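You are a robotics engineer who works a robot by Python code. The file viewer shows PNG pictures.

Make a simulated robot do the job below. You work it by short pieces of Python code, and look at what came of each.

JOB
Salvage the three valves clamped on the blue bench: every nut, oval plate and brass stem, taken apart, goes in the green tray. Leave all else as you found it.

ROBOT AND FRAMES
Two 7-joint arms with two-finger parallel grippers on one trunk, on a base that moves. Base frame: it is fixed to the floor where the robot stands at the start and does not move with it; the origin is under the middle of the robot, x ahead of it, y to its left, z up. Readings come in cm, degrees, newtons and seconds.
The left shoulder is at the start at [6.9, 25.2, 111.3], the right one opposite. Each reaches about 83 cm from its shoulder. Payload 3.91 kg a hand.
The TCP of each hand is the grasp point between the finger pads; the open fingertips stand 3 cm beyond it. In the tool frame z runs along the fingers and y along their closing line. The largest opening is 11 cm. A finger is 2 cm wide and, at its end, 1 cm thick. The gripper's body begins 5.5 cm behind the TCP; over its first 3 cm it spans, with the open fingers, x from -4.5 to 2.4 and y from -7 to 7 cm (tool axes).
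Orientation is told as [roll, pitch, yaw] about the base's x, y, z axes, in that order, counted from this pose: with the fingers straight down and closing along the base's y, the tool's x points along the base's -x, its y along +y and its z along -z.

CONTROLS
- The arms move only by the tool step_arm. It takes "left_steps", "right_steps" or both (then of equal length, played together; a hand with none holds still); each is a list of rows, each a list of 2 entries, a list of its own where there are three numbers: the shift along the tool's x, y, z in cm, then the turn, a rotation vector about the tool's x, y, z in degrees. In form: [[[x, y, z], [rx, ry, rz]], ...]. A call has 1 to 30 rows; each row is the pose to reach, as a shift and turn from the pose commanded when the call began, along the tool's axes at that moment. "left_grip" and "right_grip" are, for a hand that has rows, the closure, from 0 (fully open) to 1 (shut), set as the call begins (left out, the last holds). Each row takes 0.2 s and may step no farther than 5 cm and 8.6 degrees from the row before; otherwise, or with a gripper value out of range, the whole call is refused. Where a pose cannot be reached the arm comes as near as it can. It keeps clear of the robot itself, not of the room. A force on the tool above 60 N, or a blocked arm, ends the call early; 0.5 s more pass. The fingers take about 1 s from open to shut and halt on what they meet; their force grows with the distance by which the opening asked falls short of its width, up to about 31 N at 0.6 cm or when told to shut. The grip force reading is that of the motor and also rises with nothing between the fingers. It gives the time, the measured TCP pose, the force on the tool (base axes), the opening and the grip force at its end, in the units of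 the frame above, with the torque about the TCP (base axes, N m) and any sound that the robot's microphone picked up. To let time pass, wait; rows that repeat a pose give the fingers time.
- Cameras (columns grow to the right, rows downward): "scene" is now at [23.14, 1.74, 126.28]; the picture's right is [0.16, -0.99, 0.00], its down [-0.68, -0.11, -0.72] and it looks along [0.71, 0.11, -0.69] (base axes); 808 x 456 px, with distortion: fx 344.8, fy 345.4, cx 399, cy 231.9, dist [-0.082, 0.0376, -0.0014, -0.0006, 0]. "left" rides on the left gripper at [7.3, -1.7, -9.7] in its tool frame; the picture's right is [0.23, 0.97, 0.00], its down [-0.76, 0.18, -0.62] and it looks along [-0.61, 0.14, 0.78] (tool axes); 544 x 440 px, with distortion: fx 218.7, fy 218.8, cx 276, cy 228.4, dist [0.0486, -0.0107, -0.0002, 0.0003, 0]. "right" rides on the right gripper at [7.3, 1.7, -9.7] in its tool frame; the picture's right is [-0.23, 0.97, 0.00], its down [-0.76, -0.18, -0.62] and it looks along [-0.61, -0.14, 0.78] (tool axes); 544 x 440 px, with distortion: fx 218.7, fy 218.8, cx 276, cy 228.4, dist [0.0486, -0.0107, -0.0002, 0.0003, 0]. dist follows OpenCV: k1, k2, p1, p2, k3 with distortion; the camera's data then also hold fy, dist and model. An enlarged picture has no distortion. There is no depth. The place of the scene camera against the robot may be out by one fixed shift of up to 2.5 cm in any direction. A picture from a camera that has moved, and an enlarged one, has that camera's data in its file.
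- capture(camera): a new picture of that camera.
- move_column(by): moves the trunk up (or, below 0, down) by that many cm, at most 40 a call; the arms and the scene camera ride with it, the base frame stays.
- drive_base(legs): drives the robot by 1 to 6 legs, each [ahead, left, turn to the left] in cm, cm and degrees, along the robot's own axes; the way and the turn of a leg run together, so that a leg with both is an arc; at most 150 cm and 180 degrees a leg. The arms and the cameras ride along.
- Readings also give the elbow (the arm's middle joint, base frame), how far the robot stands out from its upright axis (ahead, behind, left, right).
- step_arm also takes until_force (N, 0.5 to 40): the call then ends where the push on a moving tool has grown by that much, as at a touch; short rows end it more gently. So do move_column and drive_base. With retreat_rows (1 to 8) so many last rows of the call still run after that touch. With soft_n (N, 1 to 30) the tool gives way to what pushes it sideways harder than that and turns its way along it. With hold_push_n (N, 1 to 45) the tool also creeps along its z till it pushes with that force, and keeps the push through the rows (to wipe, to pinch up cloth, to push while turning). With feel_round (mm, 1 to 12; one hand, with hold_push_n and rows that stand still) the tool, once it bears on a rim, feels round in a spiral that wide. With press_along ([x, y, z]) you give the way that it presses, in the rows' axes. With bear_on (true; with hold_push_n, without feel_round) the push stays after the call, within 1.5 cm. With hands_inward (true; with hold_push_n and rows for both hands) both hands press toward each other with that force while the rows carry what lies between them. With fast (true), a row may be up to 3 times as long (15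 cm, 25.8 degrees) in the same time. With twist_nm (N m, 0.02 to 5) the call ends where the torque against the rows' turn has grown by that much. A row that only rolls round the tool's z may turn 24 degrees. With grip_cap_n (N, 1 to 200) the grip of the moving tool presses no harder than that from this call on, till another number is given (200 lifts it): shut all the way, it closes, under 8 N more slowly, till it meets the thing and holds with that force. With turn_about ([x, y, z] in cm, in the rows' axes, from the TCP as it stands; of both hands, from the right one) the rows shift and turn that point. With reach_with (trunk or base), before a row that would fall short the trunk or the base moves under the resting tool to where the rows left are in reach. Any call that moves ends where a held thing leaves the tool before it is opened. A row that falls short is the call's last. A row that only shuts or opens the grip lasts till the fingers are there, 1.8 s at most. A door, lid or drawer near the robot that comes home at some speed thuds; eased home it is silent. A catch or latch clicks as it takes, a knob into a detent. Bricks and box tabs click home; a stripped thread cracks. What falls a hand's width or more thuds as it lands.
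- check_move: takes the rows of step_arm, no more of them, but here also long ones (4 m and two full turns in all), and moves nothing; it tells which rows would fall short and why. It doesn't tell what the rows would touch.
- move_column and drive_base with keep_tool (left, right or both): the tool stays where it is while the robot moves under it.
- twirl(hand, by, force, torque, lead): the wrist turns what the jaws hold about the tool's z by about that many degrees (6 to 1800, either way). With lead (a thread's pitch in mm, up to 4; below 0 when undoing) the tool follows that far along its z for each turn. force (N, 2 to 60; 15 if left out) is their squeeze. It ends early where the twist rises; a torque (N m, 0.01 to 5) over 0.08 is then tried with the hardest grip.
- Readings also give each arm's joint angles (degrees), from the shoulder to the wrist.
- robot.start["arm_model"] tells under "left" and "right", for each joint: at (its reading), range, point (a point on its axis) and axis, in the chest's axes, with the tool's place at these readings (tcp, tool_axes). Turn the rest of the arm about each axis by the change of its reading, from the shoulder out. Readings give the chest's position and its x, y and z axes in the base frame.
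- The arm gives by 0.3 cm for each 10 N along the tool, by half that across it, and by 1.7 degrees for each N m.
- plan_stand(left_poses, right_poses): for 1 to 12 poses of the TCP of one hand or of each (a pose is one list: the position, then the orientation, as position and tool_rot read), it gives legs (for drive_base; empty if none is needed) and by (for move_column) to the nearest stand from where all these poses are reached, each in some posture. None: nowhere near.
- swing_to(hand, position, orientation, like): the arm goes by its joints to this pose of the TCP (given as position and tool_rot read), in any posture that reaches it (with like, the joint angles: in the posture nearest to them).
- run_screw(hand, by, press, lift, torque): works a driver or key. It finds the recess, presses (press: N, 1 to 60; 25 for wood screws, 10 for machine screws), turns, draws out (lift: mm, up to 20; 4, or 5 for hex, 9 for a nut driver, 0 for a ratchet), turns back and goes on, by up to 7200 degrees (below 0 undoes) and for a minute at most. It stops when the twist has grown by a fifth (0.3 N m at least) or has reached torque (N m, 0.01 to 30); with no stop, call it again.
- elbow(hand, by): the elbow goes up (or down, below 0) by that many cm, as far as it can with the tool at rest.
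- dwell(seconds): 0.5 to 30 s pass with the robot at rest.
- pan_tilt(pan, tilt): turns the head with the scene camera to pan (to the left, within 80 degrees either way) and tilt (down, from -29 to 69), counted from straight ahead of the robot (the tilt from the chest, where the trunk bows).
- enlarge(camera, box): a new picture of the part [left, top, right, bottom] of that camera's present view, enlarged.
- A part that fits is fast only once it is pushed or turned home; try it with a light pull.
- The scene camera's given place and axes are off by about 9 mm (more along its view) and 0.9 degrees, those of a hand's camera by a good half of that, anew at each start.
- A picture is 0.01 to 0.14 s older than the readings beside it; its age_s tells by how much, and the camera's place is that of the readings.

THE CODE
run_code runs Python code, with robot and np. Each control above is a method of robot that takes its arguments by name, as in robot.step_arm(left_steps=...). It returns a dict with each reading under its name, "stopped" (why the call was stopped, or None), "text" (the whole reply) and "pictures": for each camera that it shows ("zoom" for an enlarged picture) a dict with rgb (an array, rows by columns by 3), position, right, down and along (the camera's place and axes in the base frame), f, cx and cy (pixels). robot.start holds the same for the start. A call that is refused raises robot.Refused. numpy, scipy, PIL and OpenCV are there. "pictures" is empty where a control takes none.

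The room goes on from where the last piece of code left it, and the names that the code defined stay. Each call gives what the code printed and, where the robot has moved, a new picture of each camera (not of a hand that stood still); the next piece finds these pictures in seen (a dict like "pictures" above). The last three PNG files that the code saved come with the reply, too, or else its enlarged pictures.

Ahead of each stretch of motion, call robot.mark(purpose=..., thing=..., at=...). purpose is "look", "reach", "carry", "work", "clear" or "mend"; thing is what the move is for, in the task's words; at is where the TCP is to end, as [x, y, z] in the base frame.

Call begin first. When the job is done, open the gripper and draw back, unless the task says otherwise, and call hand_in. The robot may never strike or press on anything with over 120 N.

Request:
begin()

```text
The code runs in /workdir/runs/start0.
time_s: 0.0
left_position: [48.89, 24.42, 110.76]
left_tool_rot: [0.0, 0.0, 0.0]
left_contact_force: [0.2, 0.3, 1.0]
left_wrist_torque: [-0.03, -0.04, -0.04]
left_width: 10.99
left_grasp_force: 0.1
left_joint angles: [127.2, 44.4, -69.0, 99.9, -78.5, 115.2, -120.8]
left_elbow: [32.28, 46.72, 116.18]
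right_position: [34.78, -11.3, 107.27]
right_tool_rot: [0.0, 0.0, 0.0]
right_contact_force: [0.1, -0.3, -0.4]
right_wrist_torque: [-0.03, 0.01, 0.0]
right_width: 10.99
right_grasp_force: 0.1
right_joint angles: [118.0, 28.2, -58.7, 125.6, -71.4, 115.2, -78.5]
right_elbow: [37.42, -38.79, 112.18]
trunk travel left (down, up): [-37.7, 13.7]
robot x, y, heading: [0.13, -0.31, 0.2]
stands out: [53.9, 29.9, 54.1, 46.0]
chest position: [5.18, -0.02, 112.25]
chest axes: [[0.8764, 0.0, -0.4816], [0.0, 1.0, 0.0], [0.4816, 0.0, 0.8764]]
head pan, tilt: [9.1, 43.7]
at 0 s; pictures: scene, right, left
```

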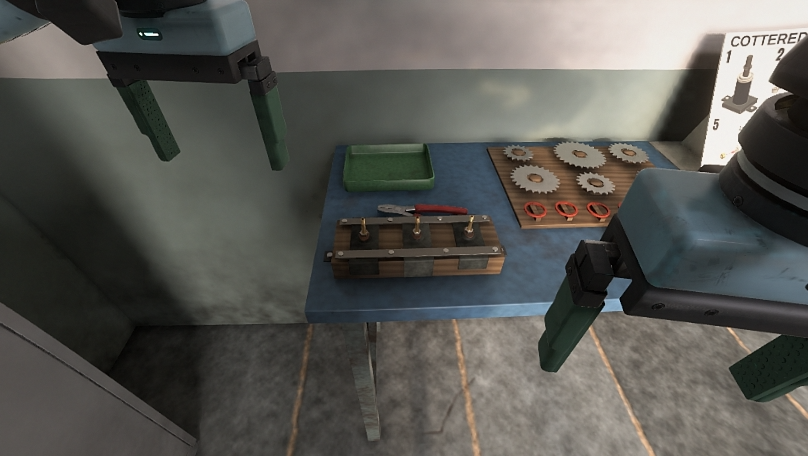

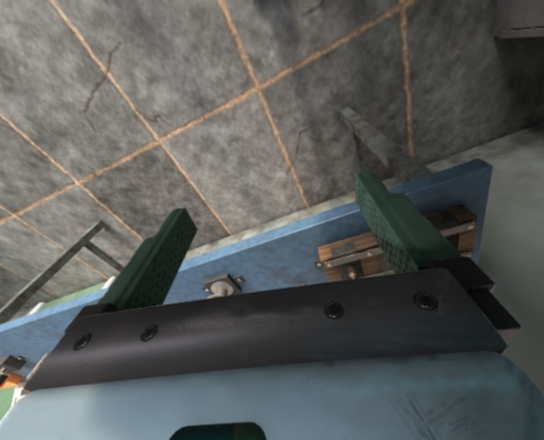

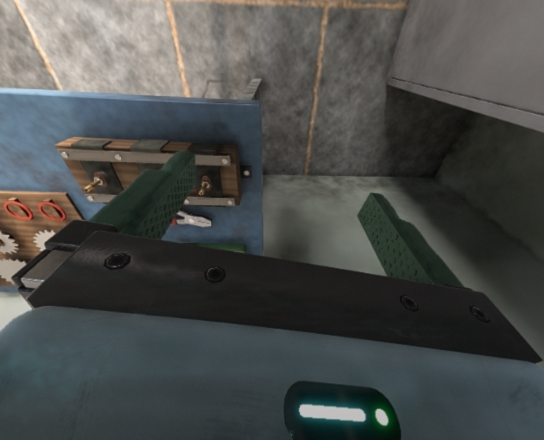

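```python
from PIL import Image
r=robot.enlarge(camera="scene", box=[320,190,520,300])
Image.fromarray(r['pictures']['zoom']['rgb']).save('a.png')
print(r['text'])
r=robot.enlarge(camera="scene", box=[680,20,808,180])
Image.fromarray(r['pictures']['zoom']['rgb']).save('b.png')
r=robot.enlarge(camera="scene", box=[340,205,440,260])
Image.fromarray(r['pictures']['zoom']['rgb']).save('c.png')
print(robot.start.keys())
print(robot.start['arm_model'])
```

```text
3.99 times; it has an f, cx and cy of its own
dict_keys(['stopped', 'text', 'time_s', 'left_position', 'left_tool_rot', 'left_contact_force', 'left_wrist_torque', 'left_width', 'left_grasp_force', 'left_joint angles', 'left_elbow', 'right_position', 'right_tool_rot', 'right_contact_force', 'right_wrist_torque', 'right_width', 'right_grasp_force', 'right_joint angles', 'right_elbow', 'trunk travel left (down, up)', 'robot x, y, heading', 'stands out', 'chest position', 'chest axes', 'head pan, tilt', 'pictures', 'arm_model'])
{'left': {'at': [127.16, 44.42, -68.99, 99.9, -78.54, 115.16, -120.8], 'range': [[-66.0, 170.0], [-23.0, 147.0], [-147.0, 147.0], [2.0, 144.0], [-164.0, 164.0], [-115.0, 115.0], [-172.0, 172.0]], 'point': [[2.0, 18.2, 0.0], [2.0, 25.2, 0.0], [7.68, 32.19, 4.31], [21.85, 46.49, 16.4], [25.68, 40.58, 23.89], [29.89, 24.35, 36.34], [32.54, 24.35, 31.52]], 'axis': [[0.0, -1.0, 0.0], [-0.6041, 0.0, 0.7969], [-0.5691, -0.7, -0.4314], [0.7639, -0.2561, -0.5923], [-0.2018, 0.7771, -0.5962], [0.7526, 0.5126, 0.4134], [-0.4816, 0.0001, 0.8764]], 'slides': [False, False, False, False, False, False, False], 'tcp': [39.04, 24.34, 19.69], 'tool_axes': [[-0.8764, -0.0007, -0.4816], [-0.0005, 1.0, -0.0004], [0.4816, -0.0001, -0.8764]]}, 'right': {'at': [117.99, 28.19, -58.71, 125.65, -71.39, 115.16, -78.54], 'range':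 [[-66.0, 170.0], [-23.0, 147.0], [-147.0, 147.0], [2.0, 144.0], [-164.0, 164.0], [-115.0, 115.0], [-172.0, 172.0]], 'point': [[2.0, -18.2, 0.0], [2.0, -25.2, 0.0], [9.77, -29.92, 4.13], [28.24, -38.66, 15.71], [26.78, -29.77, 20.66], [19.22, -11.24, 26.62], [21.87, -11.24, 21.8]], 'axis': [[0.0, -1.0, 0.0], [0.4693, 0.0, -0.8831], [0.7783, -0.4724, 0.4136], [-0.6176, -0.4578, 0.6395], [-0.362, 0.8874, 0.2856], [-0.8588, -0.1983, -0.4724], [0.4821, -0.0005, -0.8761]], 'slides': [False, False, False, False, False, False, False], 'tcp': [28.37, -11.25, 9.98], 'tool_axes': [[-0.8761, 0.0003, -0.4821], [0.0005, 1.0, -0.0003], [0.4821, -0.0005, -0.8761]]}}
at 0 s; pictures: a.png, b.png, c.png
```

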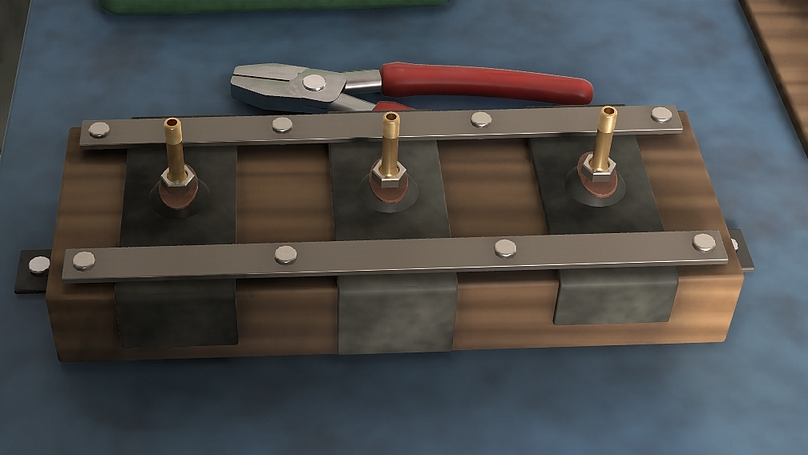

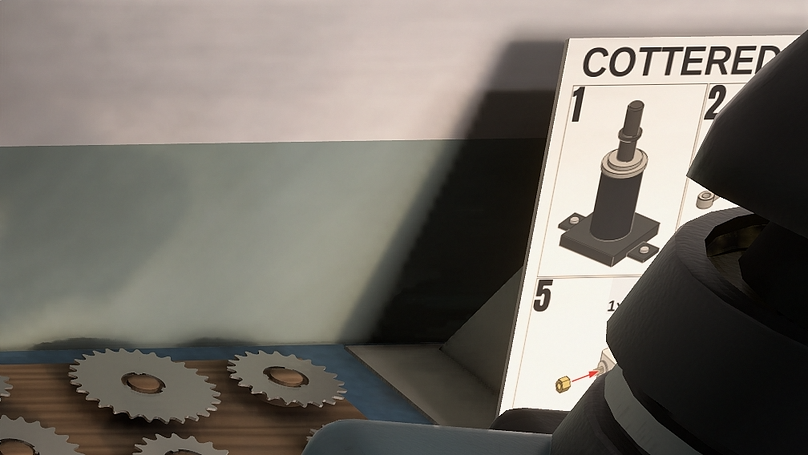

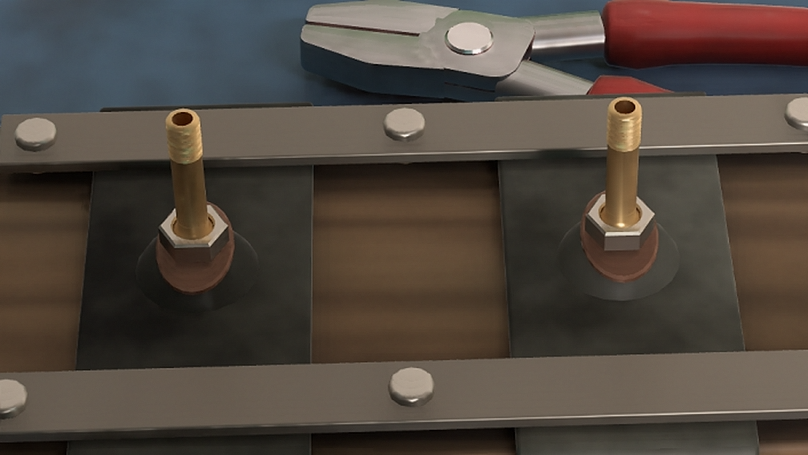

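```python
import cv2
def zoom(cam, box, name=None):
    r=robot.enlarge(camera=cam, box=[float(b) for b in box])
    p=r['pictures']['zoom']
    if name: Image.fromarray(p['rgb']).save(name)
    return p
def ray(p,u,v):
    if 'dist' in p and p.get('dist') is not None:
        K=np.array([[p['f'],0,p['cx']],[0,p.get('fy',p['f']),p['cy']],[0,0,1.]])
        x,y=cv2.undistortPoints(np.array([[[u,v]]],float),K,np.array(p['dist'],float))[0,0]
    else:
        x=(u-p['cx'])/p['f']; y=(v-p['cy'])/p.get('fy',p['f'])
    d=np.array(p['right'])*x+np.array(p['down'])*y+np.array(p['along'])
    return np.array(p['position'],float), d/np.linalg.norm(d)
def tri(rays):
    A=np.zeros((3,3));b=np.zeros(3)
    for o,d in rays:
        M=np.eye(3)-np.outer(d,d);A+=M;b+=M@o
    X=np.linalg.solve(A,b)
    return X,[float(np.linalg.norm(np.cross(X-o,d))) for o,d in rays]
def onz(p,u,v,z):
    o,d=ray(p,u,v); return o+d*(z-o[2])/d[2]
def proj(p,X):
    q=np.array(X,float)-np.array(p['position'])
    c=np.array([q@np.array(p['right']),q@np.array(p['down']),q@np.array(p['along'])])
    if p.get('dist') is not None:
        K=np.array([[p['f'],0,p['cx']],[0,p.get('fy',p['f']),p['cy']],[0,0,1.]])
        return cv2.projectPoints(c[None],np.zeros(3),np.zeros(3),K,np.array(p['dist'],float))[0][0,0]
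    return np.array([p['cx']+p['f']*c[0]/c[2],p['cy']+p.get('fy',p['f'])*c[1]/c[2]])
S0=robot.start['pictures']
print({k:(v if k!='rgb' else v.shape) for k,v in S0['scene'].items()})
zs=zoom('scene',[345,200,490,260],'a.png')
print({k:(v if k!='rgb' else v.shape) for k,v in zs.items()})
zl=zoom('left',[50,120,260,240],'b.png')
print({k:(v if k!='rgb' else v.shape) for k,v in zl.items()})
zr=zoom('right',[300,190,490,300],'c.png')
```

```text
{'position': array([ 23.14,   1.74, 126.28]), 'right': array([ 0.1587, -0.9873,  0.    ]), 'down': array([-0.6825, -0.1097, -0.7226]), 'along': array([ 0.7134,  0.1147, -0.6913]), 'f': 344.8, 'cx': 399.0, 'cy': 231.9, 'fy': 345.4, 'dist': array([-0.082 ,  0.0376, -0.0014, -0.0006,  0.    ]), 'model': 'radial', 'age_s': 0.036, 'rgb': (456, 808, 3)}
{'position': array([ 23.14,   1.74, 126.28]), 'right': array([ 0.1587, -0.9873,  0.    ]), 'down': array([-0.6825, -0.1097, -0.7226]), 'along': array([ 0.7134,  0.1147, -0.6913]), 'f': 1911.8, 'cx': 299.9, 'cy': 238.0, 'age_s': 0.036, 'rgb': (455, 808, 3)}
{'position': array([ 41.59,  22.56, 120.4 ]), 'right': array([-0.228 ,  0.9737, -0.0019]), 'down': array([0.7617, 0.1796, 0.6225]), 'along': array([ 0.6065,  0.1404, -0.7826]), 'f': 588.6, 'cx': 586.6, 'cy': 349.2, 'age_s': 0.021, 'rgb': (442, 544, 3)}
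at 0 s; pictures: a.png, b.png, c.png
```

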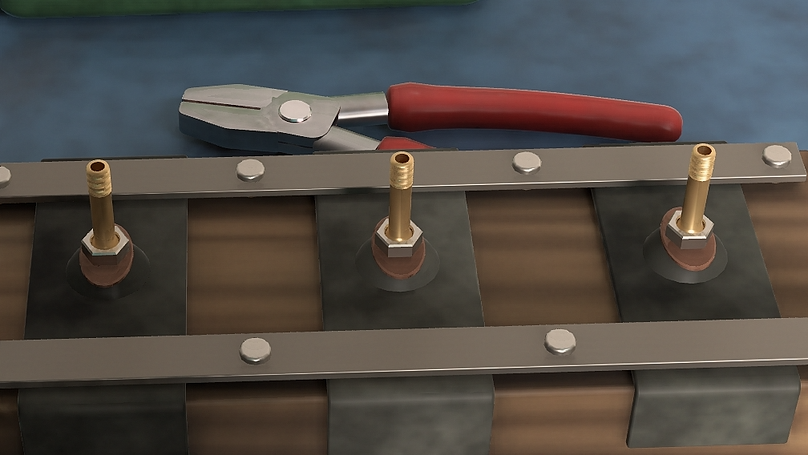

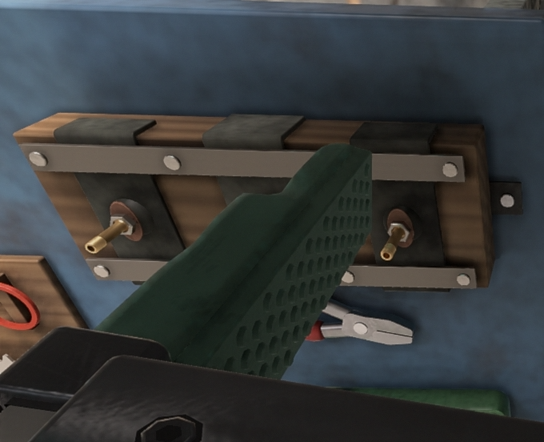

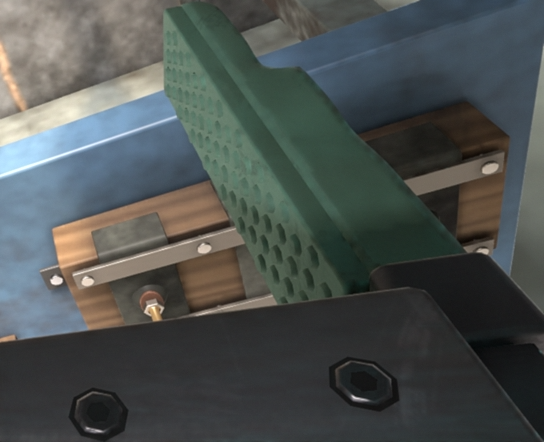

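```python
print('tipL',tri([ray(zs,97,165),ray(zl,386,257)]))
print('tipR',tri([ray(zs,704,150),ray(zl,90,247)]))
print('nutL',tri([ray(zs,104,239),ray(zl,399,233)]))
print('nutR',tri([ray(zs,691,224),ray(zl,119,225),ray(zr,153,308)]))
print('boltfarR',tri([ray(zs,777,152),ray(zl,100,272)]))
print('boltnear3',tri([ray(zs,560,339),ray(zl,171,162),ray(zr,205,248)]))
print('pliers',tri([ray(zs,295,110),ray(zl,360,328)]))
zt=zoom('scene',[320,120,460,210],'a.png')
z1=zoom('scene',[345,212,385,250],'b.png')
z3=zoom('left',[75,160,125,205],'c.png')
```

```text
tipL (array([62.18870058, 14.36565362, 89.53320857]), [0.7588200978667768, 0.75882009786678])
tipR (array([65.56487518, -2.88166947, 89.52138507]), [0.7345808760034949, 0.7345808760035066])
nutL (array([62.07356803, 14.38968892, 86.6838227 ]), [0.8004261594043223, 0.8004261594043136])
nutR (array([65.2612584 , -2.6853897 , 87.28663558]), [0.5891539832990176, 0.9050308322500842, 0.42291930693553265])
boltfarR (array([70.27451582, -5.69657353, 85.80784512]), [0.6980420177823669, 0.6980420177823456])
boltnear3 (array([60.56767655,  0.88022384, 86.70275428]), [0.6222023831777866, 0.982354738806267, 0.4866010763022585])
pliers (array([74.32469259, 10.56500492, 81.99797585]), [0.7733401820956137, 0.7733401820956018])
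at 0 s; pictures: a.png, b.png, c.png
```

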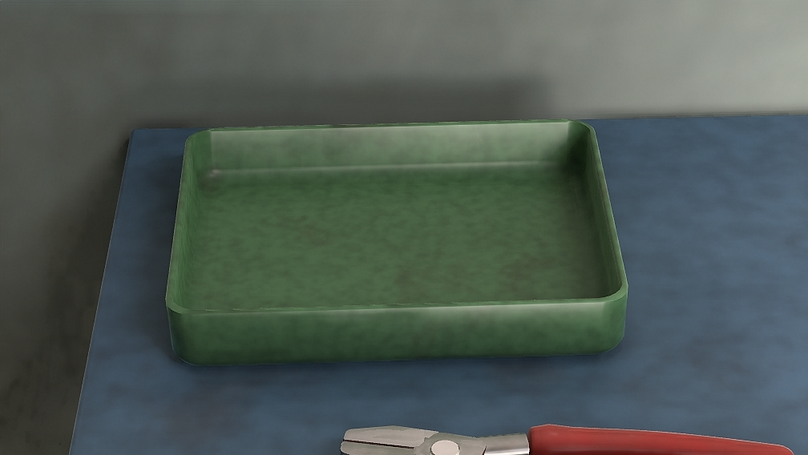

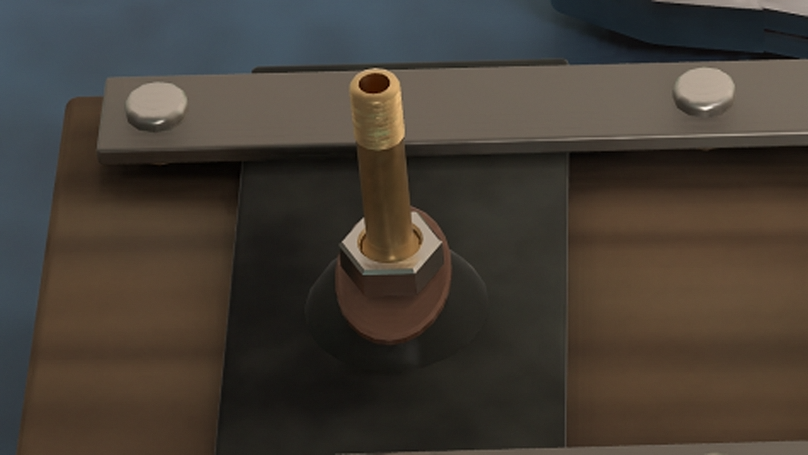

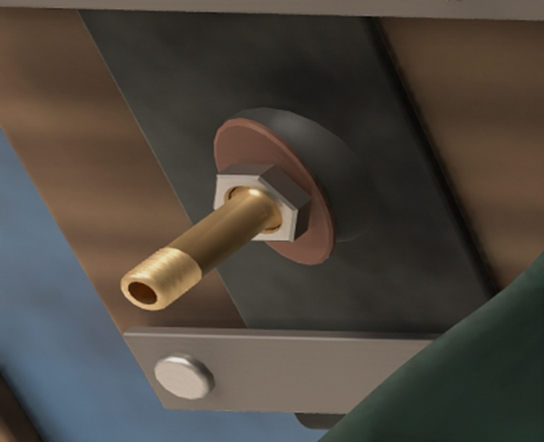

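```python
np.set_printoptions(precision=2,suppress=True,linewidth=160)
sc=S0['scene']
print('bench corner',tri([ray(sc,306,312),ray(S0['left'],261,103)]), tri([ray(sc,306,312),ray(S0['right'],492,166)]))
for z in (80.5,):
    print('edge',onz(sc,306,312,z),onz(sc,540,303,z),onz(sc,336,146,z))
    print('tray bottom near',onz(zt,180,364,z),onz(zt,620,349,z))
    print('tray rim',[onz(zt,*q,z+3) for q in [(168,308),(627,294),(592,120),(188,132)]])
print('leg foot',onz(sc,373,438,0), 'cabinet', onz(sc,195,440,0),onz(sc,135,327,0))
print('post', onz(S0['right'],222,288,84))
P=[[62.1,14.4,89,0,0,10],[65.4,-2.8,89,0,0,10],[62.1,14.4,97,0,0,10],[65.4,-2.8,97,0,0,10],[84,17,85,0,0,10],[86,8,85,0,0,10],[85,12,95,0,0,10]]
print(robot.plan_stand(left_poses=P)['text'])
zr2=zoom('right',[170,250,280,320],'a.png')
```

```text
bench corner (array([48.88, 20.96, 81.54]), [0.9759859853731138, 0.9759859853731033]) (array([48.73, 19.54, 83.53]), [0.217703131975411, 0.21770313197542512])
edge [50.27 20.78 80.5 ] [ 57.7 -15.6  80.5] [99.81 30.77 80.5 ]
tray bottom near [81.04 22.97 80.5 ] [85.18  4.1  80.5 ]
tray rim [array([80.96, 23.14, 83.5 ]), array([85.08,  4.  , 83.5 ]), array([99.57,  6.95, 83.5 ]), array([95.3 , 26.21, 83.5 ])]
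leg foot [54.51 15.5   0.  ] cabinet [43.56 73.86  0.  ] [ 78.01 123.87   0.  ]
post [ 68.18 -32.87  84.  ]
legs: [[30.0, -7.5, 0.0]]
by: 0.0
at 0 s; pictures: scene, a.png
```

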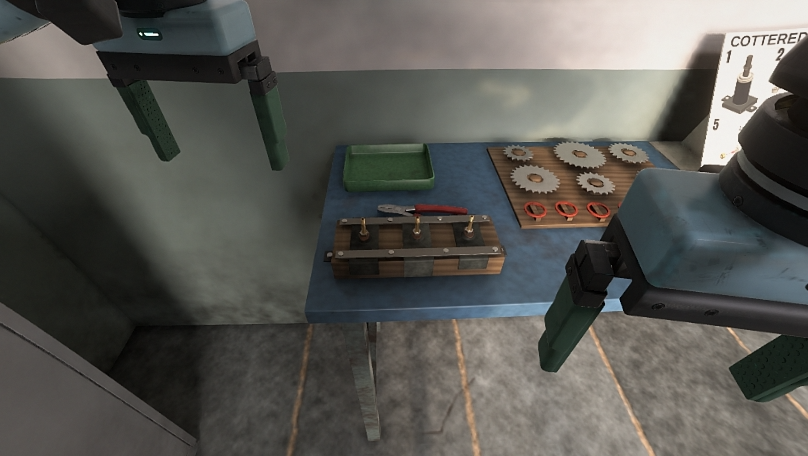

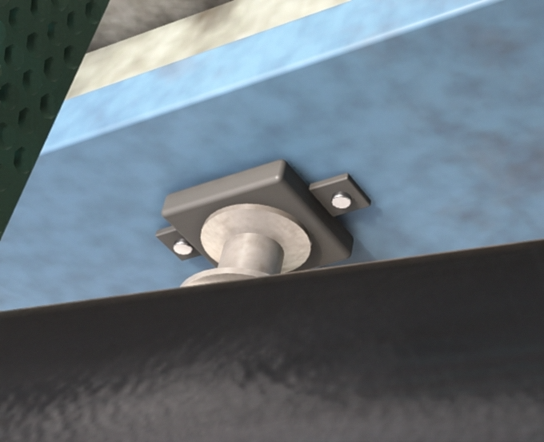

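```python
from scipy.spatial.transform import Rotation as Rot
from scipy.optimize import least_squares
AM=robot.start['arm_model']['left']
R0=np.diag([-1.,1,-1])
def Rrpy(r): return Rot.from_euler('xyz',r,degrees=True).as_matrix()@R0
def fk(q,am=AM):
    R=np.eye(3);t=np.zeros(3)
    pts=[]
    for i in range(7):
        p=np.array(am['point'][i]);a=np.array(am['axis'][i]);a=a/np.linalg.norm(a)
        pts.append(R@p+t)
        Ri=Rot.from_rotvec(a*np.radians(q[i]-am['at'][i])).as_matrix()
        t=R@(p-Ri@p)+t;R=R@Ri
    return R@np.array(am['tcp'])+t,R@np.array(am['tool_axes']).T,pts
Cp=np.array(robot.start['chest position']);CR=np.array(robot.start['chest axes']).T
t,R,pts=fk(AM['at']);print(Cp+CR@t,CR@R,[Cp+CR@p for p in pts])
lo,hi=np.array(AM['range']).T
def ik(pos,rpy,base=(0,0),q0=None,dz=0):
    Rt=Rrpy(rpy);pt=np.array(pos)-np.array([base[0],base[1],dz])
    q0=np.clip(np.array(AM['at'] if q0 is None else q0),lo+1,hi-1)
    def f(q):
        t,R,_=fk(q)
        return np.r_[Cp+CR@t-pt,20*Rot.from_matrix((CR@R).T@Rt).as_rotvec(),0.001*(q-q0)]
    s=least_squares(f,q0,bounds=(lo,hi))
    return s.x,np.linalg.norm(s.fun[:6])
for b in [(17,-11),(20,-11)]:
    print(b)
    for p in P+[[88,14,85,0,0,10],[90,14,85,0,0,10]]:
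        print(p,*ik(p[:3],p[3:],b))
```

```text
[ 48.88  24.32 110.7 ] [[-1. -0. -0.]
 [-0.  1. -0.]
 [-0. -0. -1.]] [array([  6.93,  18.18, 111.29]), array([  6.93,  25.18, 111.29]), array([ 13.99,  32.17, 112.33]), array([ 32.23,  46.47, 116.1 ]), array([ 39.19,  40.56, 120.82]), array([ 48.88,  24.33, 129.7 ]), array([ 48.88,  24.33, 124.2 ])]
(17, -11)
[62.1, 14.4, 89, 0, 0, 10] [ 105.3    55.46  -79.61  117.7   -97.09   92.83 -108.64] 0.0001776091885027081
[65.4, -2.8, 89, 0, 0, 10] [107.4   25.87 -81.52 102.15 -99.32  95.47 -94.94] 0.00015064994064469125
[62.1, 14.4, 97, 0, 0, 10] [ 113.42   54.81  -74.87  117.37  -87.81  100.95 -107.65] 0.000129854472684138
[65.4, -2.8, 97, 0, 0, 10] [115.53  25.32 -77.91 101.83 -90.71 101.07 -93.88] 0.00012309334769300837
[84, 17, 85, 0, 0, 10] [ 109.18   26.43  -83.34   49.85  -98.09   86.24 -146.83] 0.0004792585315112139
[86, 8, 85, 0, 0, 10] [ 110.55   11.26  -84.75   35.38  -97.63   85.5  -145.96] 0.0010208719738471574
[85, 12, 95, 0, 0, 10] [ 118.31   20.09  -82.04   46.56  -95.71   95.34 -143.84] 0.0005869673645076493
[88, 14, 85, 0, 0, 10] [ 111.81    5.09  -84.82   10.99  -95.83   83.74 -164.12] 0.15111607983573466
[90, 14, 85, 0, 0, 10] [ 111.54    4.95  -80.78   10.77 -100.08   81.38 -164.26] 1.5988719914649672
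(20, -11)
[62.1, 14.4, 89, 0, 0, 10] [ 104.74   58.39  -79.77  124.21  -97.05   92.62 -105.  ] 0.00020332996364264968
[65.4, -2.8, 89, 0, 0, 10] [106.5   27.35 -81.34 108.84 -99.42  96.24 -89.87] 0.00017843058931778648
[62.1, 14.4, 97, 0, 0, 10] [ 113.34   57.71  -74.57  123.87  -86.36  100.59 -103.9 ] 0.00015266689950239762
[65.4, -2.8, 97, 0, 0, 10] [115.2   26.76 -77.59 108.52 -89.63 101.24 -88.56] 0.00015037940075111696
[84, 17, 85, 0, 0, 10] [ 107.81   33.    -82.67   63.47  -98.81   87.05 -139.9 ] 0.0002447820672697662
[86, 8, 85, 0, 0, 10] [ 109.14   19.65  -84.     53.62  -98.93   86.8  -136.26] 0.00039404682311137013
[85, 12, 95, 0, 0, 10] [ 116.94   26.81  -80.72   61.13  -95.55   96.57 -136.14] 0.0002903841204690679
[88, 14, 85, 0, 0, 10] [ 109.75   21.09  -83.86   44.56  -97.96   85.99 -146.72] 0.0006224785312173963
[90, 14, 85, 0, 0, 10] [ 110.89   13.56  -84.51   28.72  -96.88   85.   -154.92] 0.0015733213002044229
at 0 s; pictures: none, as the robot has not moved
```

```python
robot.mark(purpose="reach",thing="the valves on the blue bench",at=[69,13.4,110.8])
r=robot.drive_base(legs=[[20,-11,0]])
print(r['text'])
```

```text
time_s: 2.3
left_position: [69.06, 13.24, 110.72]
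left_tool_rot: [0.0, 0.0, 0.0]
left_contact_force: [-0.3, 0.3, -0.3]
left_wrist_torque: [0.0, 0.0, 0.01]
left_width: 10.99
left_grasp_force: 0.1
left_joint angles: [127.2, 44.4, -69.0, 99.9, -78.5, 115.2, -120.8]
left_elbow: [52.44, 35.29, 116.16]
right_position: [54.83, -22.29, 107.36]
right_tool_rot: [0.0, 0.0, -0.1]
right_contact_force: [0.4, 0.6, -0.7]
right_wrist_torque: [-0.03, -0.03, 0.01]
right_width: 10.99
right_grasp_force: 0.0
right_joint angles: [118.0, 28.2, -58.7, 125.6, -71.4, 115.2, -78.5]
right_elbow: [57.79, -49.56, 112.55]
trunk travel left (down, up): [-37.7, 13.7]
robot x, y, heading: [20.09, -11.1, -0.4]
stands out: [53.8, 29.9, 54.2, 46.0]
chest position: [25.24, -10.94, 112.19]
chest axes: [[0.8765, -0.0013, -0.4814], [0.0014, 1.0, -0.0002], [0.4814, -0.0005, 0.8765]]
head pan, tilt: [9.1, 43.7]
at 2 s; pictures: scene, right, left
```

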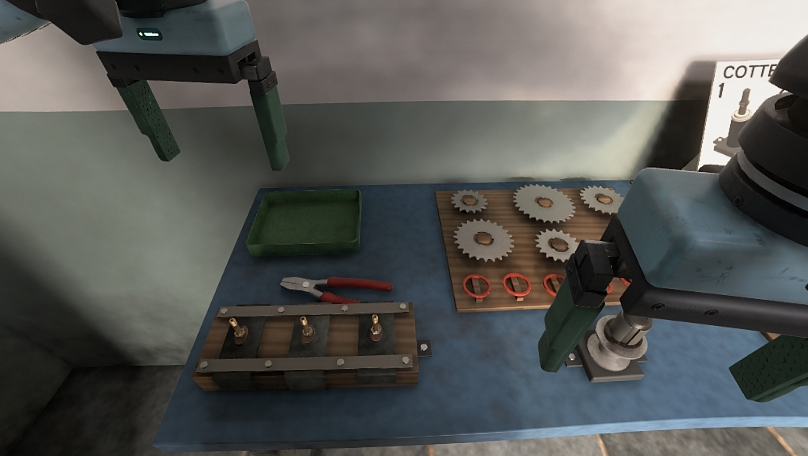

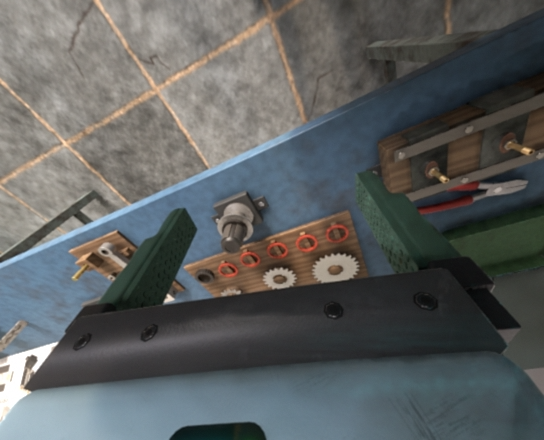

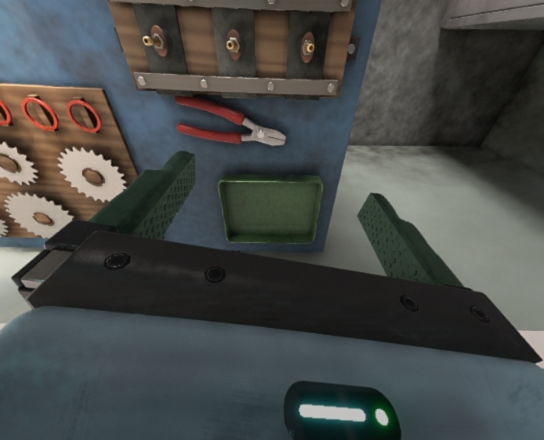

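```python
S1=dict(seen); st1=r
zs1=zoom('scene',[195,280,440,400],'a.png')
zl1=zoom('left',[125,0,245,100],'b.png')
zl2=zoom('left',[240,0,360,100],'c.png')
```

```text
at 2 s; pictures: a.png, b.png, c.png
```

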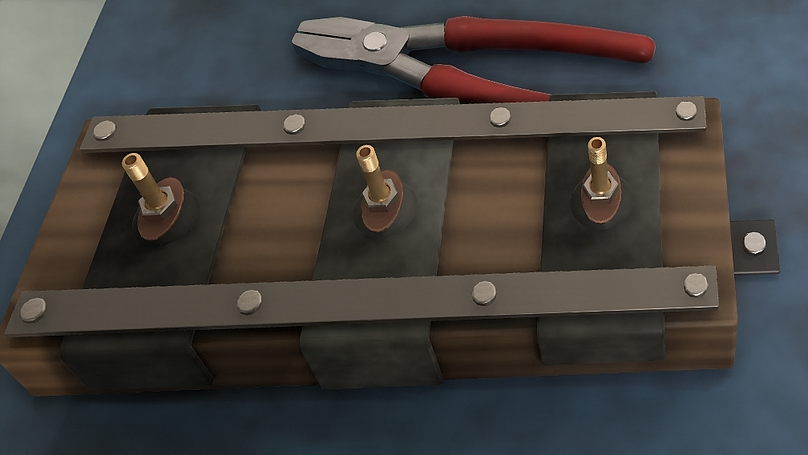

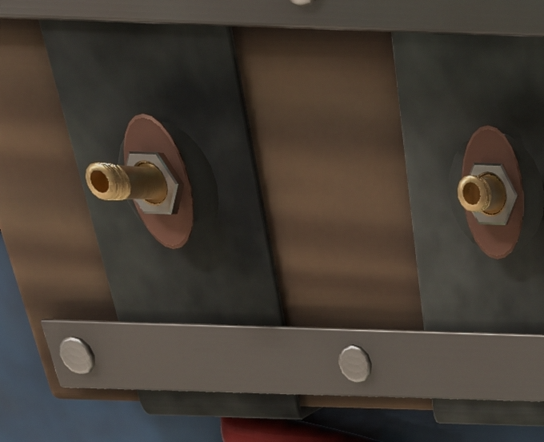

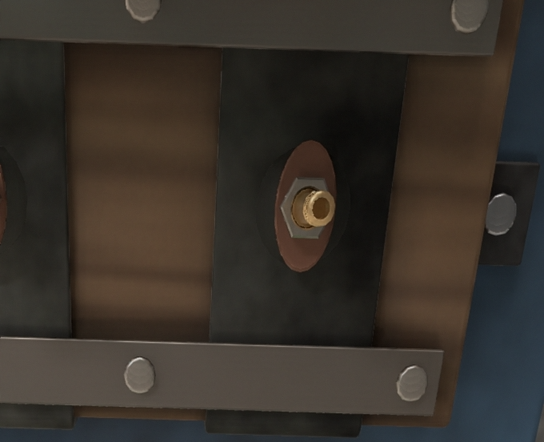

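```python
zr1=zoom('right',[380,100,544,220],'a.png')
zl3=zoom('left',[200,115,350,255],'b.png')
zl4=zoom('left',[90,130,220,240],'c.png')
```

```text
at 2 s; pictures: a.png, b.png, c.png
```

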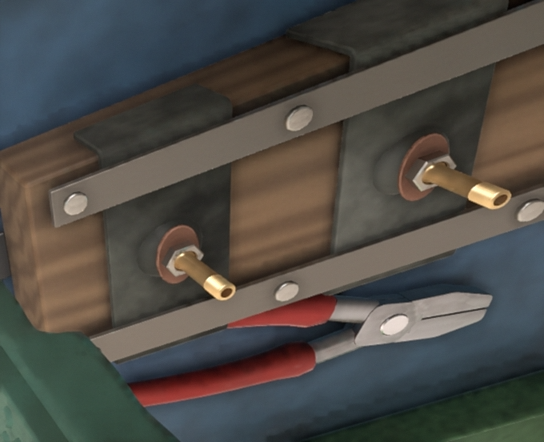

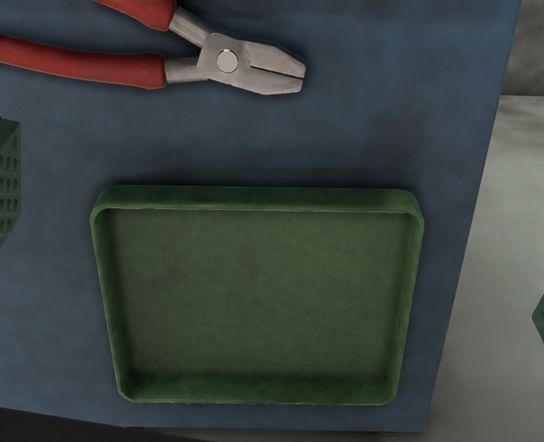

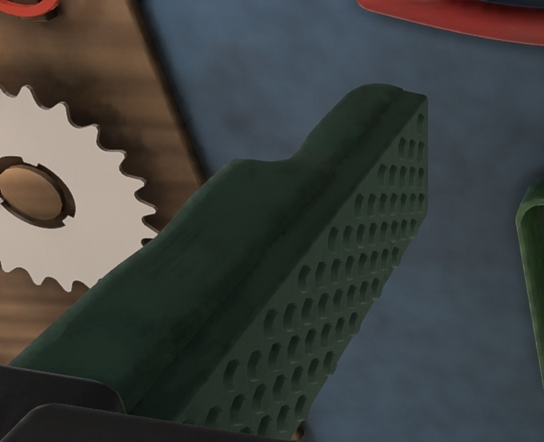

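```python
def bright(p,name,g=0.6):
    Image.fromarray((255*(p['rgb']/255.)**g).astype(np.uint8)).save(name)
zl5=zoom('left',[335,175,425,250]);bright(zl5,'a.png')
zs2=zoom('scene',[130,100,310,190]);bright(zs2,'b.png')
zs3=zoom('scene',[520,300,790,420]);bright(zs3,'c.png')
def tool(st,h='left'): return np.array(st[h+'_position'],float),Rrpy(st[h+'_tool_rot'])
t,R=tool(st1)
for y in(-5.5,5.5):
  for x in (1,-1):
    X=t+R@[x,y,3];print(x,y,proj(zl4,X),proj(zl5,X),proj(zs2,X))
t,R=tool(st1,'right')
for y in(-5.5,5.5):
  for x in (1,-1):
    X=t+R@[x,y,3];print(x,y,proj(zs3,X),proj(S1['right'],X))
```

```text
1 -5.5 [406.92 137.73] [-838.06  -60.59] [603.65 366.16]
-1 -5.5 [407.96 252.75] [-836.54  107.23] [641.86 317.33]
1 5.5 [1085.41  282.31] [151.92 150.37] [153.55 323.05]
-1 5.5 [1035.01  375.36] [ 78.38 286.12] [208.71 277.72]
1 -5.5 [596.83 357.74] [195.56 201.39]
-1 -5.5 [549.66 264.31] [208.02 224.31]
1 5.5 [ 56.83 274.27] [363.96 165.71]
-1 5.5 [ 45.37 191.04] [363.28 194.26]
at 2 s; pictures: a.png, b.png, c.png
```

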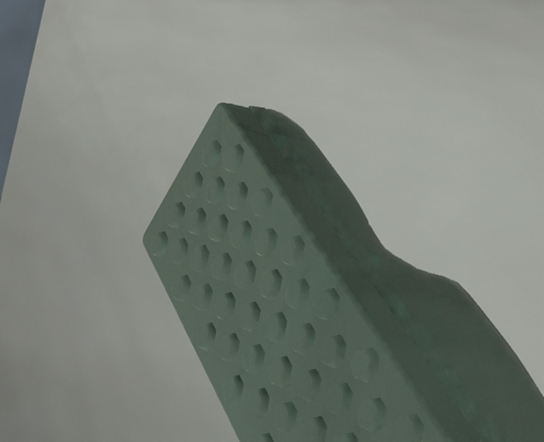

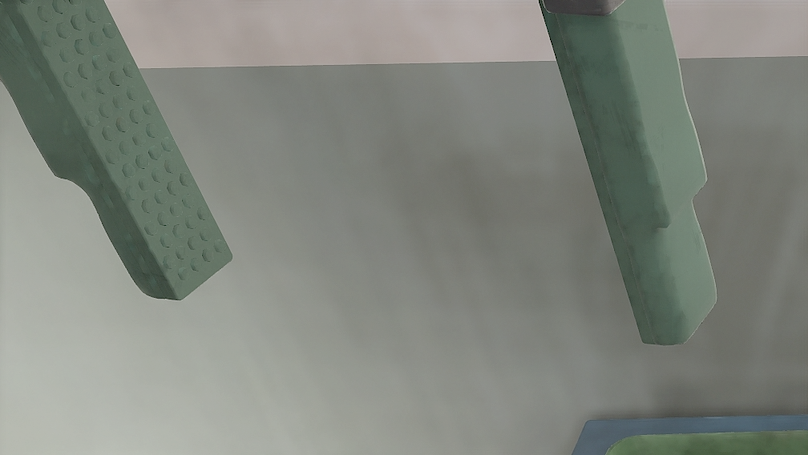

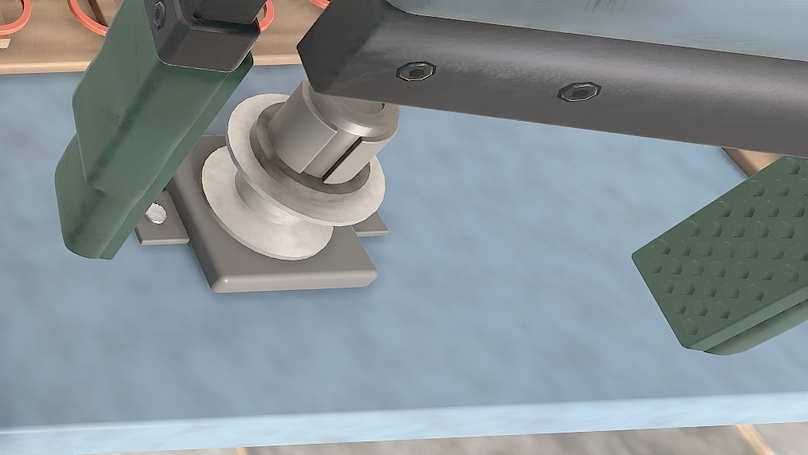

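```python
# obs: (cam, viewkey, picture, pointname or fixed xyz, u, v)
OBS=[]
def add(cam,key,p,d):
    for k,(u,v) in d.items(): OBS.append((cam,key,p,k,u,v))
add('scene','s0',zs,dict(tL=(97,165),tM=(402,158),tR=(704,150),f2=(250,166.5),f3=(526.5,159.5),f4=(777,152.5),n2=(255.5,347.5),n3=(560.5,339),pl=(295,109.5)))
add('left','l0',zl,dict(tL=(386,257),tR=(90,247),f4=(99.5,272),n3=(170.5,162.5),n4=(36.5,159),n1=(449.5,170),f1=(463.5,280),pl=(360,328.5),sL=(507,201)))
add('right','r0',zr,dict(n3=(205,248.5),n4=(87.5,281.5),n1=(490,168.5),sR=(56,280.5)))
add('scene','s1',zs1,dict(tL=(131,159),tM=(365,152),tR=(596.5,143.5),f1=(104,129),f2=(293.5,122),f3=(500,115.5),f4=(686,109.5),n1=(32.5,308),n2=(248.5,300),n3=(484,291.5),n4=(696,283.5),pl=(375,40),sR=(755,242)))
add('left','l1',zl1,dict(tR=(100,181),tM=(471,193),f4=(74.5,355.5),f3=(353.5,364)))
add('left','l1',zl2,dict(tL=(321,208.5),f2=(138.5,375.5),f1=(412.5,384),sL=(501.5,214)))
add('left','l1',zl3,dict(pl=(227,61.5)))
add('right','r1',zr1,dict(tR=(227,293),tM=(502,200.5),n4=(76,203.5),n3=(300.5,118.5),f3=(288,292.5),pl=(396,325.5)))
FIX=[] # cam, picture, tool pose, sx, y, u, v
TL=tool(st1);TR=tool(st1,'right')
FIX+=[('left',zl4,TL,1,-5.5,428,94),('left',zl4,TL,-1,-5.5,428,215),('left',zl5,TL,1,5.5,220,100),('left',zl5,TL,-1,5.5,141,240)]
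FIX+=[('scene',zs2,TL,1,5.5,179,302),('scene',zs2,TL,-1,5.5,234,259),('scene',zs2,TL,1,-5.5,642,345),('scene',zs3,TR,1,-5.5,683,350),('scene',zs3,TR,-1,-5.5,630,255),('scene',zs3,TR,1,5.5,111,261)]
CAMS=['scene','left','right']
def axes(p): return np.array([p['right'],p['down'],p['along']],float)
def corr(p,c,extra=None):
    A=axes(p);q=dict(p)
    q['position']=np.array(p['position'])+A.T@c[:3]
    B=(A.T@Rot.from_rotvec(np.radians(c[3:6])).as_matrix())
    if extra is not None:
        q['position']=q['position']+extra[:3];B=Rot.from_rotvec(np.radians(extra[3:])).as_matrix()@B
    q['right'],q['down'],q['along']=B.T
    return q
def BA(verbose=True):
    names=sorted({o[3] for o in OBS});keys=sorted({o[1] for o in OBS})
    X0=[tri([ray(o[2],o[4],o[5]) for o in OBS if o[3]==n])[0] for n in names]
    x0=np.r_[np.zeros(18),1.0,3.0,np.zeros(6*len(keys)),np.ravel(X0)]
    def un(x): return dict(zip(CAMS,x[:18].reshape(3,6))),x[18],x[19],dict(zip(keys,x[20:20+6*len(keys)].reshape(-1,6))),dict(zip(names,x[20+6*len(keys):].reshape(-1,3)))
    def f(x):
        C,w,tz,E,X=un(x);res=[]
        for cam,key,p,n,u,v in OBS: res+=list((proj(corr(p,C[cam],E[key]),X[n])-[u,v])/1.0)
        for cam,p,(t,R),sx,y,u,v in FIX: res+=list((proj(corr(p,C[cam]),t+R@[sx*w,y,tz])-[u,v])/(2.0 if cam!='scene' else 7))
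        for cam in CAMS: res+=list(C[cam]/(np.array([1,1,1,.6,.6,.6]) if cam=='scene' else np.array([.35,.35,.45,.35,.35,.35])))
        for k in keys: res+=list(E[k]/np.array([.08,.08,.06,.07,.07,.07]))
        res+=[(w-1)/.05,(tz-3)/.05]
        return np.array(res)
    s=least_squares(f,x0)
    C,w,tz,E,X=un(s.x)
    cov=np.sqrt(np.diag(np.linalg.inv(s.jac.T@s.jac)));sC,_,_,_,sX=un(cov)
    if verbose:
        print('rms',np.sqrt(np.mean(s.fun[:2*len(OBS)]**2)),'fix',s.fun[2*len(OBS):2*len(OBS)+2*len(FIX)]);print(C,sC,w,tz,E)
        for n in names: print(n,X[n],sX[n])
    return C,X,E
CAL,XX,EE=BA()
```

```text
rms 0.28253911841545293 fix [ 0.2   0.23  0.08 -0.15 -0.09 -0.28 -0.24  0.21  0.13 -0.27 -0.03 -0.33 -0.78 -0.53 -0.21  0.05 -0.29  0.2   0.37  0.41]
{'scene': array([-0.78,  0.67,  0.67,  0.41, -0.3 ,  0.09]), 'left': array([-0.51,  0.45,  0.56, -0.21, -0.14,  0.12]), 'right': array([ 0.48, -0.32,  0.33,  0.22,  0.1 , -0.41])} {'scene': array([0.14, 0.13, 0.07, 0.2 , 0.18, 0.13]), 'left': array([0.06, 0.06, 0.05, 0.2 , 0.19, 0.1 ]), 'right': array([0.16, 0.16, 0.16, 0.22, 0.21, 0.17])} 0.9734496236086109 2.9905994931546585 {'l0': array([ 0.02,  0.02, -0.  ,  0.02, -0.01,  0.  ]), 'l1': array([-0.02, -0.02,  0.03, -0.01,  0.01, -0.  ]), 'r0': array([-0.02,  0.02,  0.01,  0.02, -0.  ,  0.01]), 'r1': array([ 0.02,  0.  , -0.03, -0.03,  0.01,  0.  ]), 's0': array([ 0.01, -0.  , -0.01,  0.01,  0.  , -0.02]), 's1': array([-0.  , -0.03, -0.  , -0.03,  0.  ,  0.02])}
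f1 [64.74 18.89 86.71] [0.11 0.09 0.16]
f2 [66.27 11.29 86.77] [0.11 0.08 0.15]
f3 [67.97  2.96 86.71] [0.12 0.08 0.15]
f4 [69.5  -4.63 86.71] [0.13 0.08 0.16]
n1 [57.29 17.36 86.77] [0.1  0.09 0.15]
n2 [58.82  9.79 86.76] [0.11 0.08 0.15]
n3 [60.52  1.46 86.69] [0.1  0.07 0.14]
n4 [62.07 -6.15 86.63] [0.11 0.08 0.16]
pl [73.27 11.08 83.37] [0.14 0.09 0.17]
sL [60.45 20.77 82.59] [0.11 0.1  0.2 ]
sR [66.34 -8.07 82.39] [0.21 0.09 0.3 ]
tL [61.72 14.71 90.29] [0.09 0.07 0.13]
tM [63.4   6.38 90.24] [0.1  0.07 0.13]
tR [65.1  -1.95 90.2 ] [0.11 0.07 0.14]
at 2 s; pictures: none, as the robot has not moved
```

```python
def zat(cam,X,half,name=None,base=None,g=0.75):
    p=corr((base or robot.capture(camera=cam)['pictures'][cam]),CAL[cam]);u,v=proj(p,X)
    H,W=p['rgb'].shape[:2];hw=half*W/H
    l=np.clip(u-hw,0,W-2*hw);t=np.clip(v-half,0,H-2*half)
    z=zoom(cam,[l,t,l+2*hw,t+2*half]);z['cam']=cam
    if name: bright(z,name,g)
    return z
def C_(z): return corr(z,CAL[z['cam']])
zA=zat('scene',XX['tR']-[0,0,2.5],20,'a.png')
zB=zat('right',XX['tR']-[0,0,2.5],20,'b.png')
zC=zat('left',XX['tR']-[0,0,2.5],20,'c.png')
```

```text
at 2 s; pictures: a.png, b.png, c.png
```

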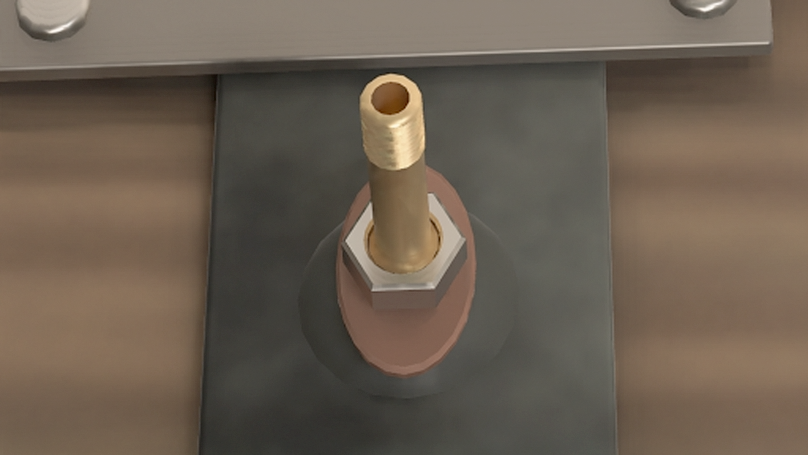

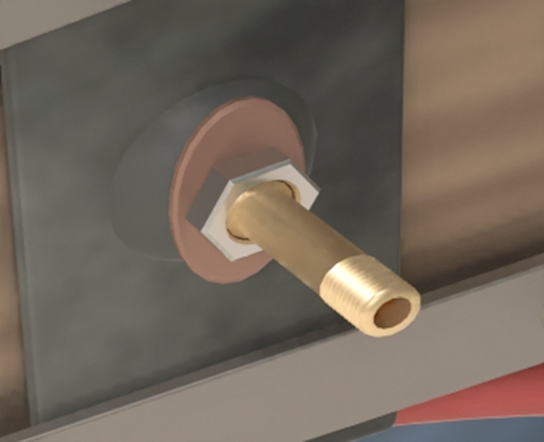

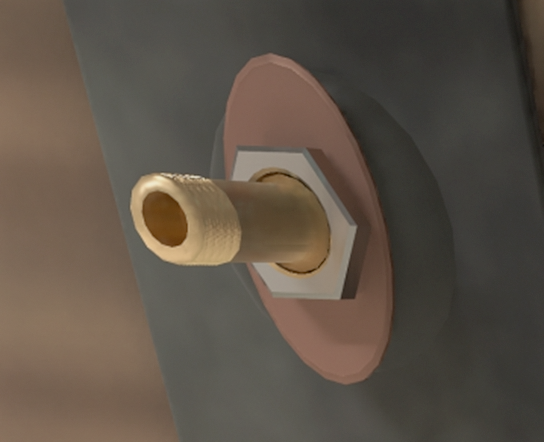

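```python
zD=zat('scene',XX['tL']-[0,0,2.5],20,'a.png')
zE=zat('scene',XX['tM']-[0,0,2.5],20,'b.png')
zF=zat('left',XX['tL']-[0,0,2.5],20,'c.png')
```

```text
at 2 s; pictures: a.png, b.png, c.png
```

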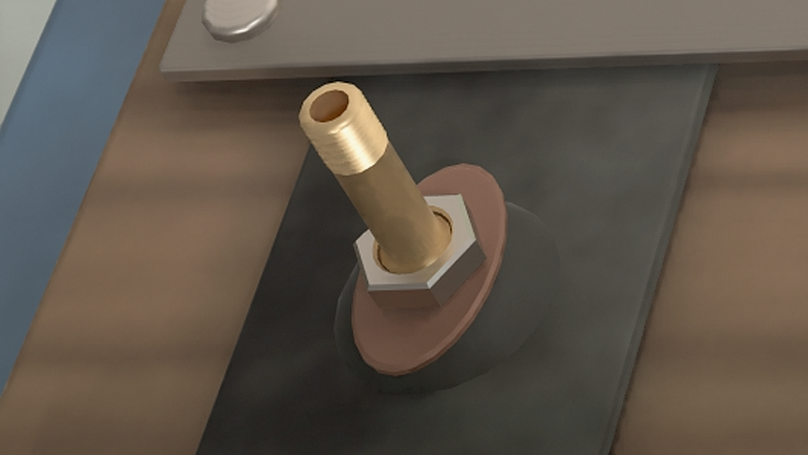

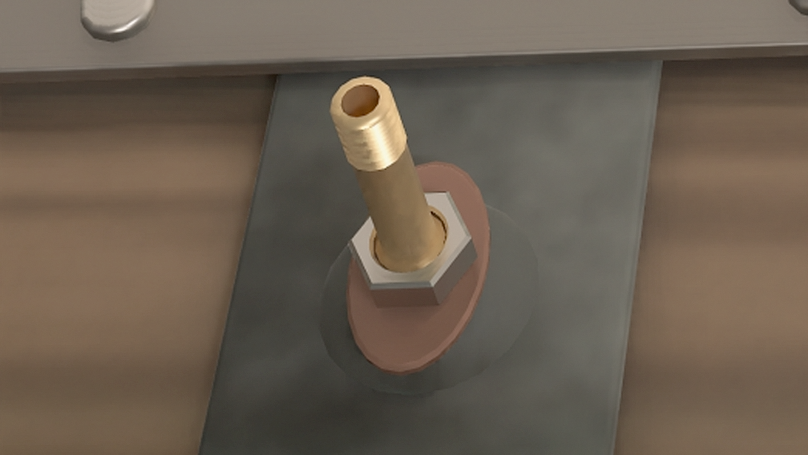

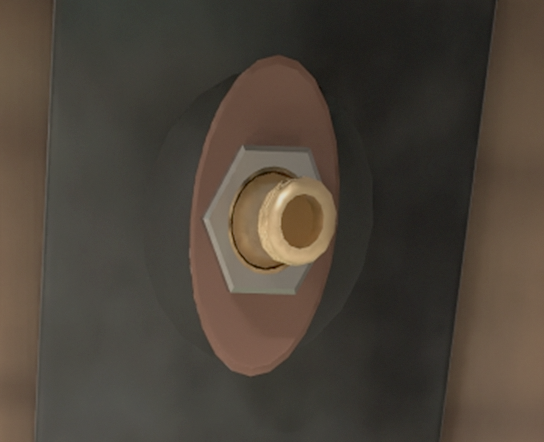

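```python
cA=corr(zA,CAL['scene'],EE['s1']);cB=corr(zB,CAL['right'],EE['r1']);cC=corr(zC,CAL['left'],EE['l1'])
def T(*a): 
    X,e=tri([ray(p,u,v) for p,u,v in a]);return X,np.round(e,3)
print('tip',T((cA,390.5,97.5),(cB,393,313),(cC,164,219)))
print('nut near-right top',T((cA,435,291),(cB,230,179),(cC,237,147)))
print('nut near-left top',T((cA,372,292),(cB,290,158),(cC,308,149)))
print('nut left top',T((cA,342,245),(cB,320,191),(cC,357,225)))
print('nut right top',T((cA,466,241),(cB,201,231)))
print('nut near-right bot',T((cA,436,308),(cB,216,164)))
print('nut near-left bot',T((cA,373,309),(cB,274,145),(cC,323,149)))
print('plate near end',T((cA,403,372),(cC,272,57)))
print('plate far end',T((cA,411,164),(cC,345,381)))
for z in (86.0,86.2,86.4): print('dome base',z,onz(cA,299,305,z),onz(cA,517,300,z),onz(cA,406,398,z),onz(cB,110,205,z),onz(cC,455,260,z))
print('plate sides',onz(cA,337,268,86.95),onz(cA,476,266,86.95))
print('stem w',np.linalg.norm(onz(cA,361,115,90)-onz(cA,424,113,90)),np.linalg.norm(onz(cA,370,190,88.5)-onz(cA,428,189,88.5)))
c3=corr(zl3,CAL['left'],EE['l1']);ct=corr(zt,CAL['scene'],EE['s0'])
print('tray rim',T((c3,420,215),(ct,172,308)),T((c3,94,211),(ct,622,296)),T((c3,122,398),(ct,590,122)),T((c3,393,402),(ct,190,132)))
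print('tray foot',T((c3,412,191),(ct,180,360)),T((c3,106,188),(ct,620,346)))
```

```text
tip (array([65.1 , -1.96, 90.19]), array([0.01, 0.01, 0.01]))
nut near-right top (array([64.57, -2.42, 87.32]), array([0.01, 0.01, 0.02]))
nut near-left top (array([64.44, -1.73, 87.31]), array([0., 0., 0.]))
nut left top (array([64.96, -1.29, 87.34]), array([0.02, 0.02, 0.01]))
nut right top (array([65.23, -2.64, 87.33]), array([0.01, 0.01]))
nut near-right bot (array([64.52, -2.42, 87.  ]), array([0.01, 0.01]))
nut near-left bot (array([64.44, -1.73, 86.95]), array([0.01, 0.  , 0.  ]))
plate near end (array([63.81, -2.2 , 86.85]), array([0.01, 0.01]))
plate far end (array([66.39, -1.73, 86.79]), array([0.01, 0.01]))
dome base 86.0 [64.89 -0.72 86.  ] [65.34 -3.15 86.  ] [63.96 -2.16 86.  ] [65.38 -3.08 86.  ] [65.12 -0.79 86.  ]
dome base 86.2 [64.77 -0.76 86.2 ] [65.23 -3.18 86.2 ] [63.85 -2.19 86.2 ] [65.27 -3.19 86.2 ] [65.1  -0.72 86.2 ]
dome base 86.4 [64.66 -0.8  86.4 ] [65.11 -3.2  86.4 ] [63.75 -2.22 86.4 ] [65.15 -3.3  86.4 ] [65.09 -0.65 86.4 ]
plate sides [64.87 -1.22 86.95] [65.14 -2.75 86.95]
stem w 0.6685331009922294 0.6314608384732494
tray rim (array([78.45, 23.12, 84.96]), array([0.02, 0.02])) (array([82.45,  5.26, 84.72]), array([0.01, 0.01])) (array([96.17,  8.03, 84.87]), array([0.06, 0.06])) (array([92.15, 26.2 , 85.05]), array([0.01, 0.01]))
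tray foot (array([78.17, 22.95, 82.58]), array([0.05, 0.05])) (array([82.17,  5.31, 82.35]), array([0.16, 0.16]))
at 2 s; pictures: none, as the robot has not moved
```

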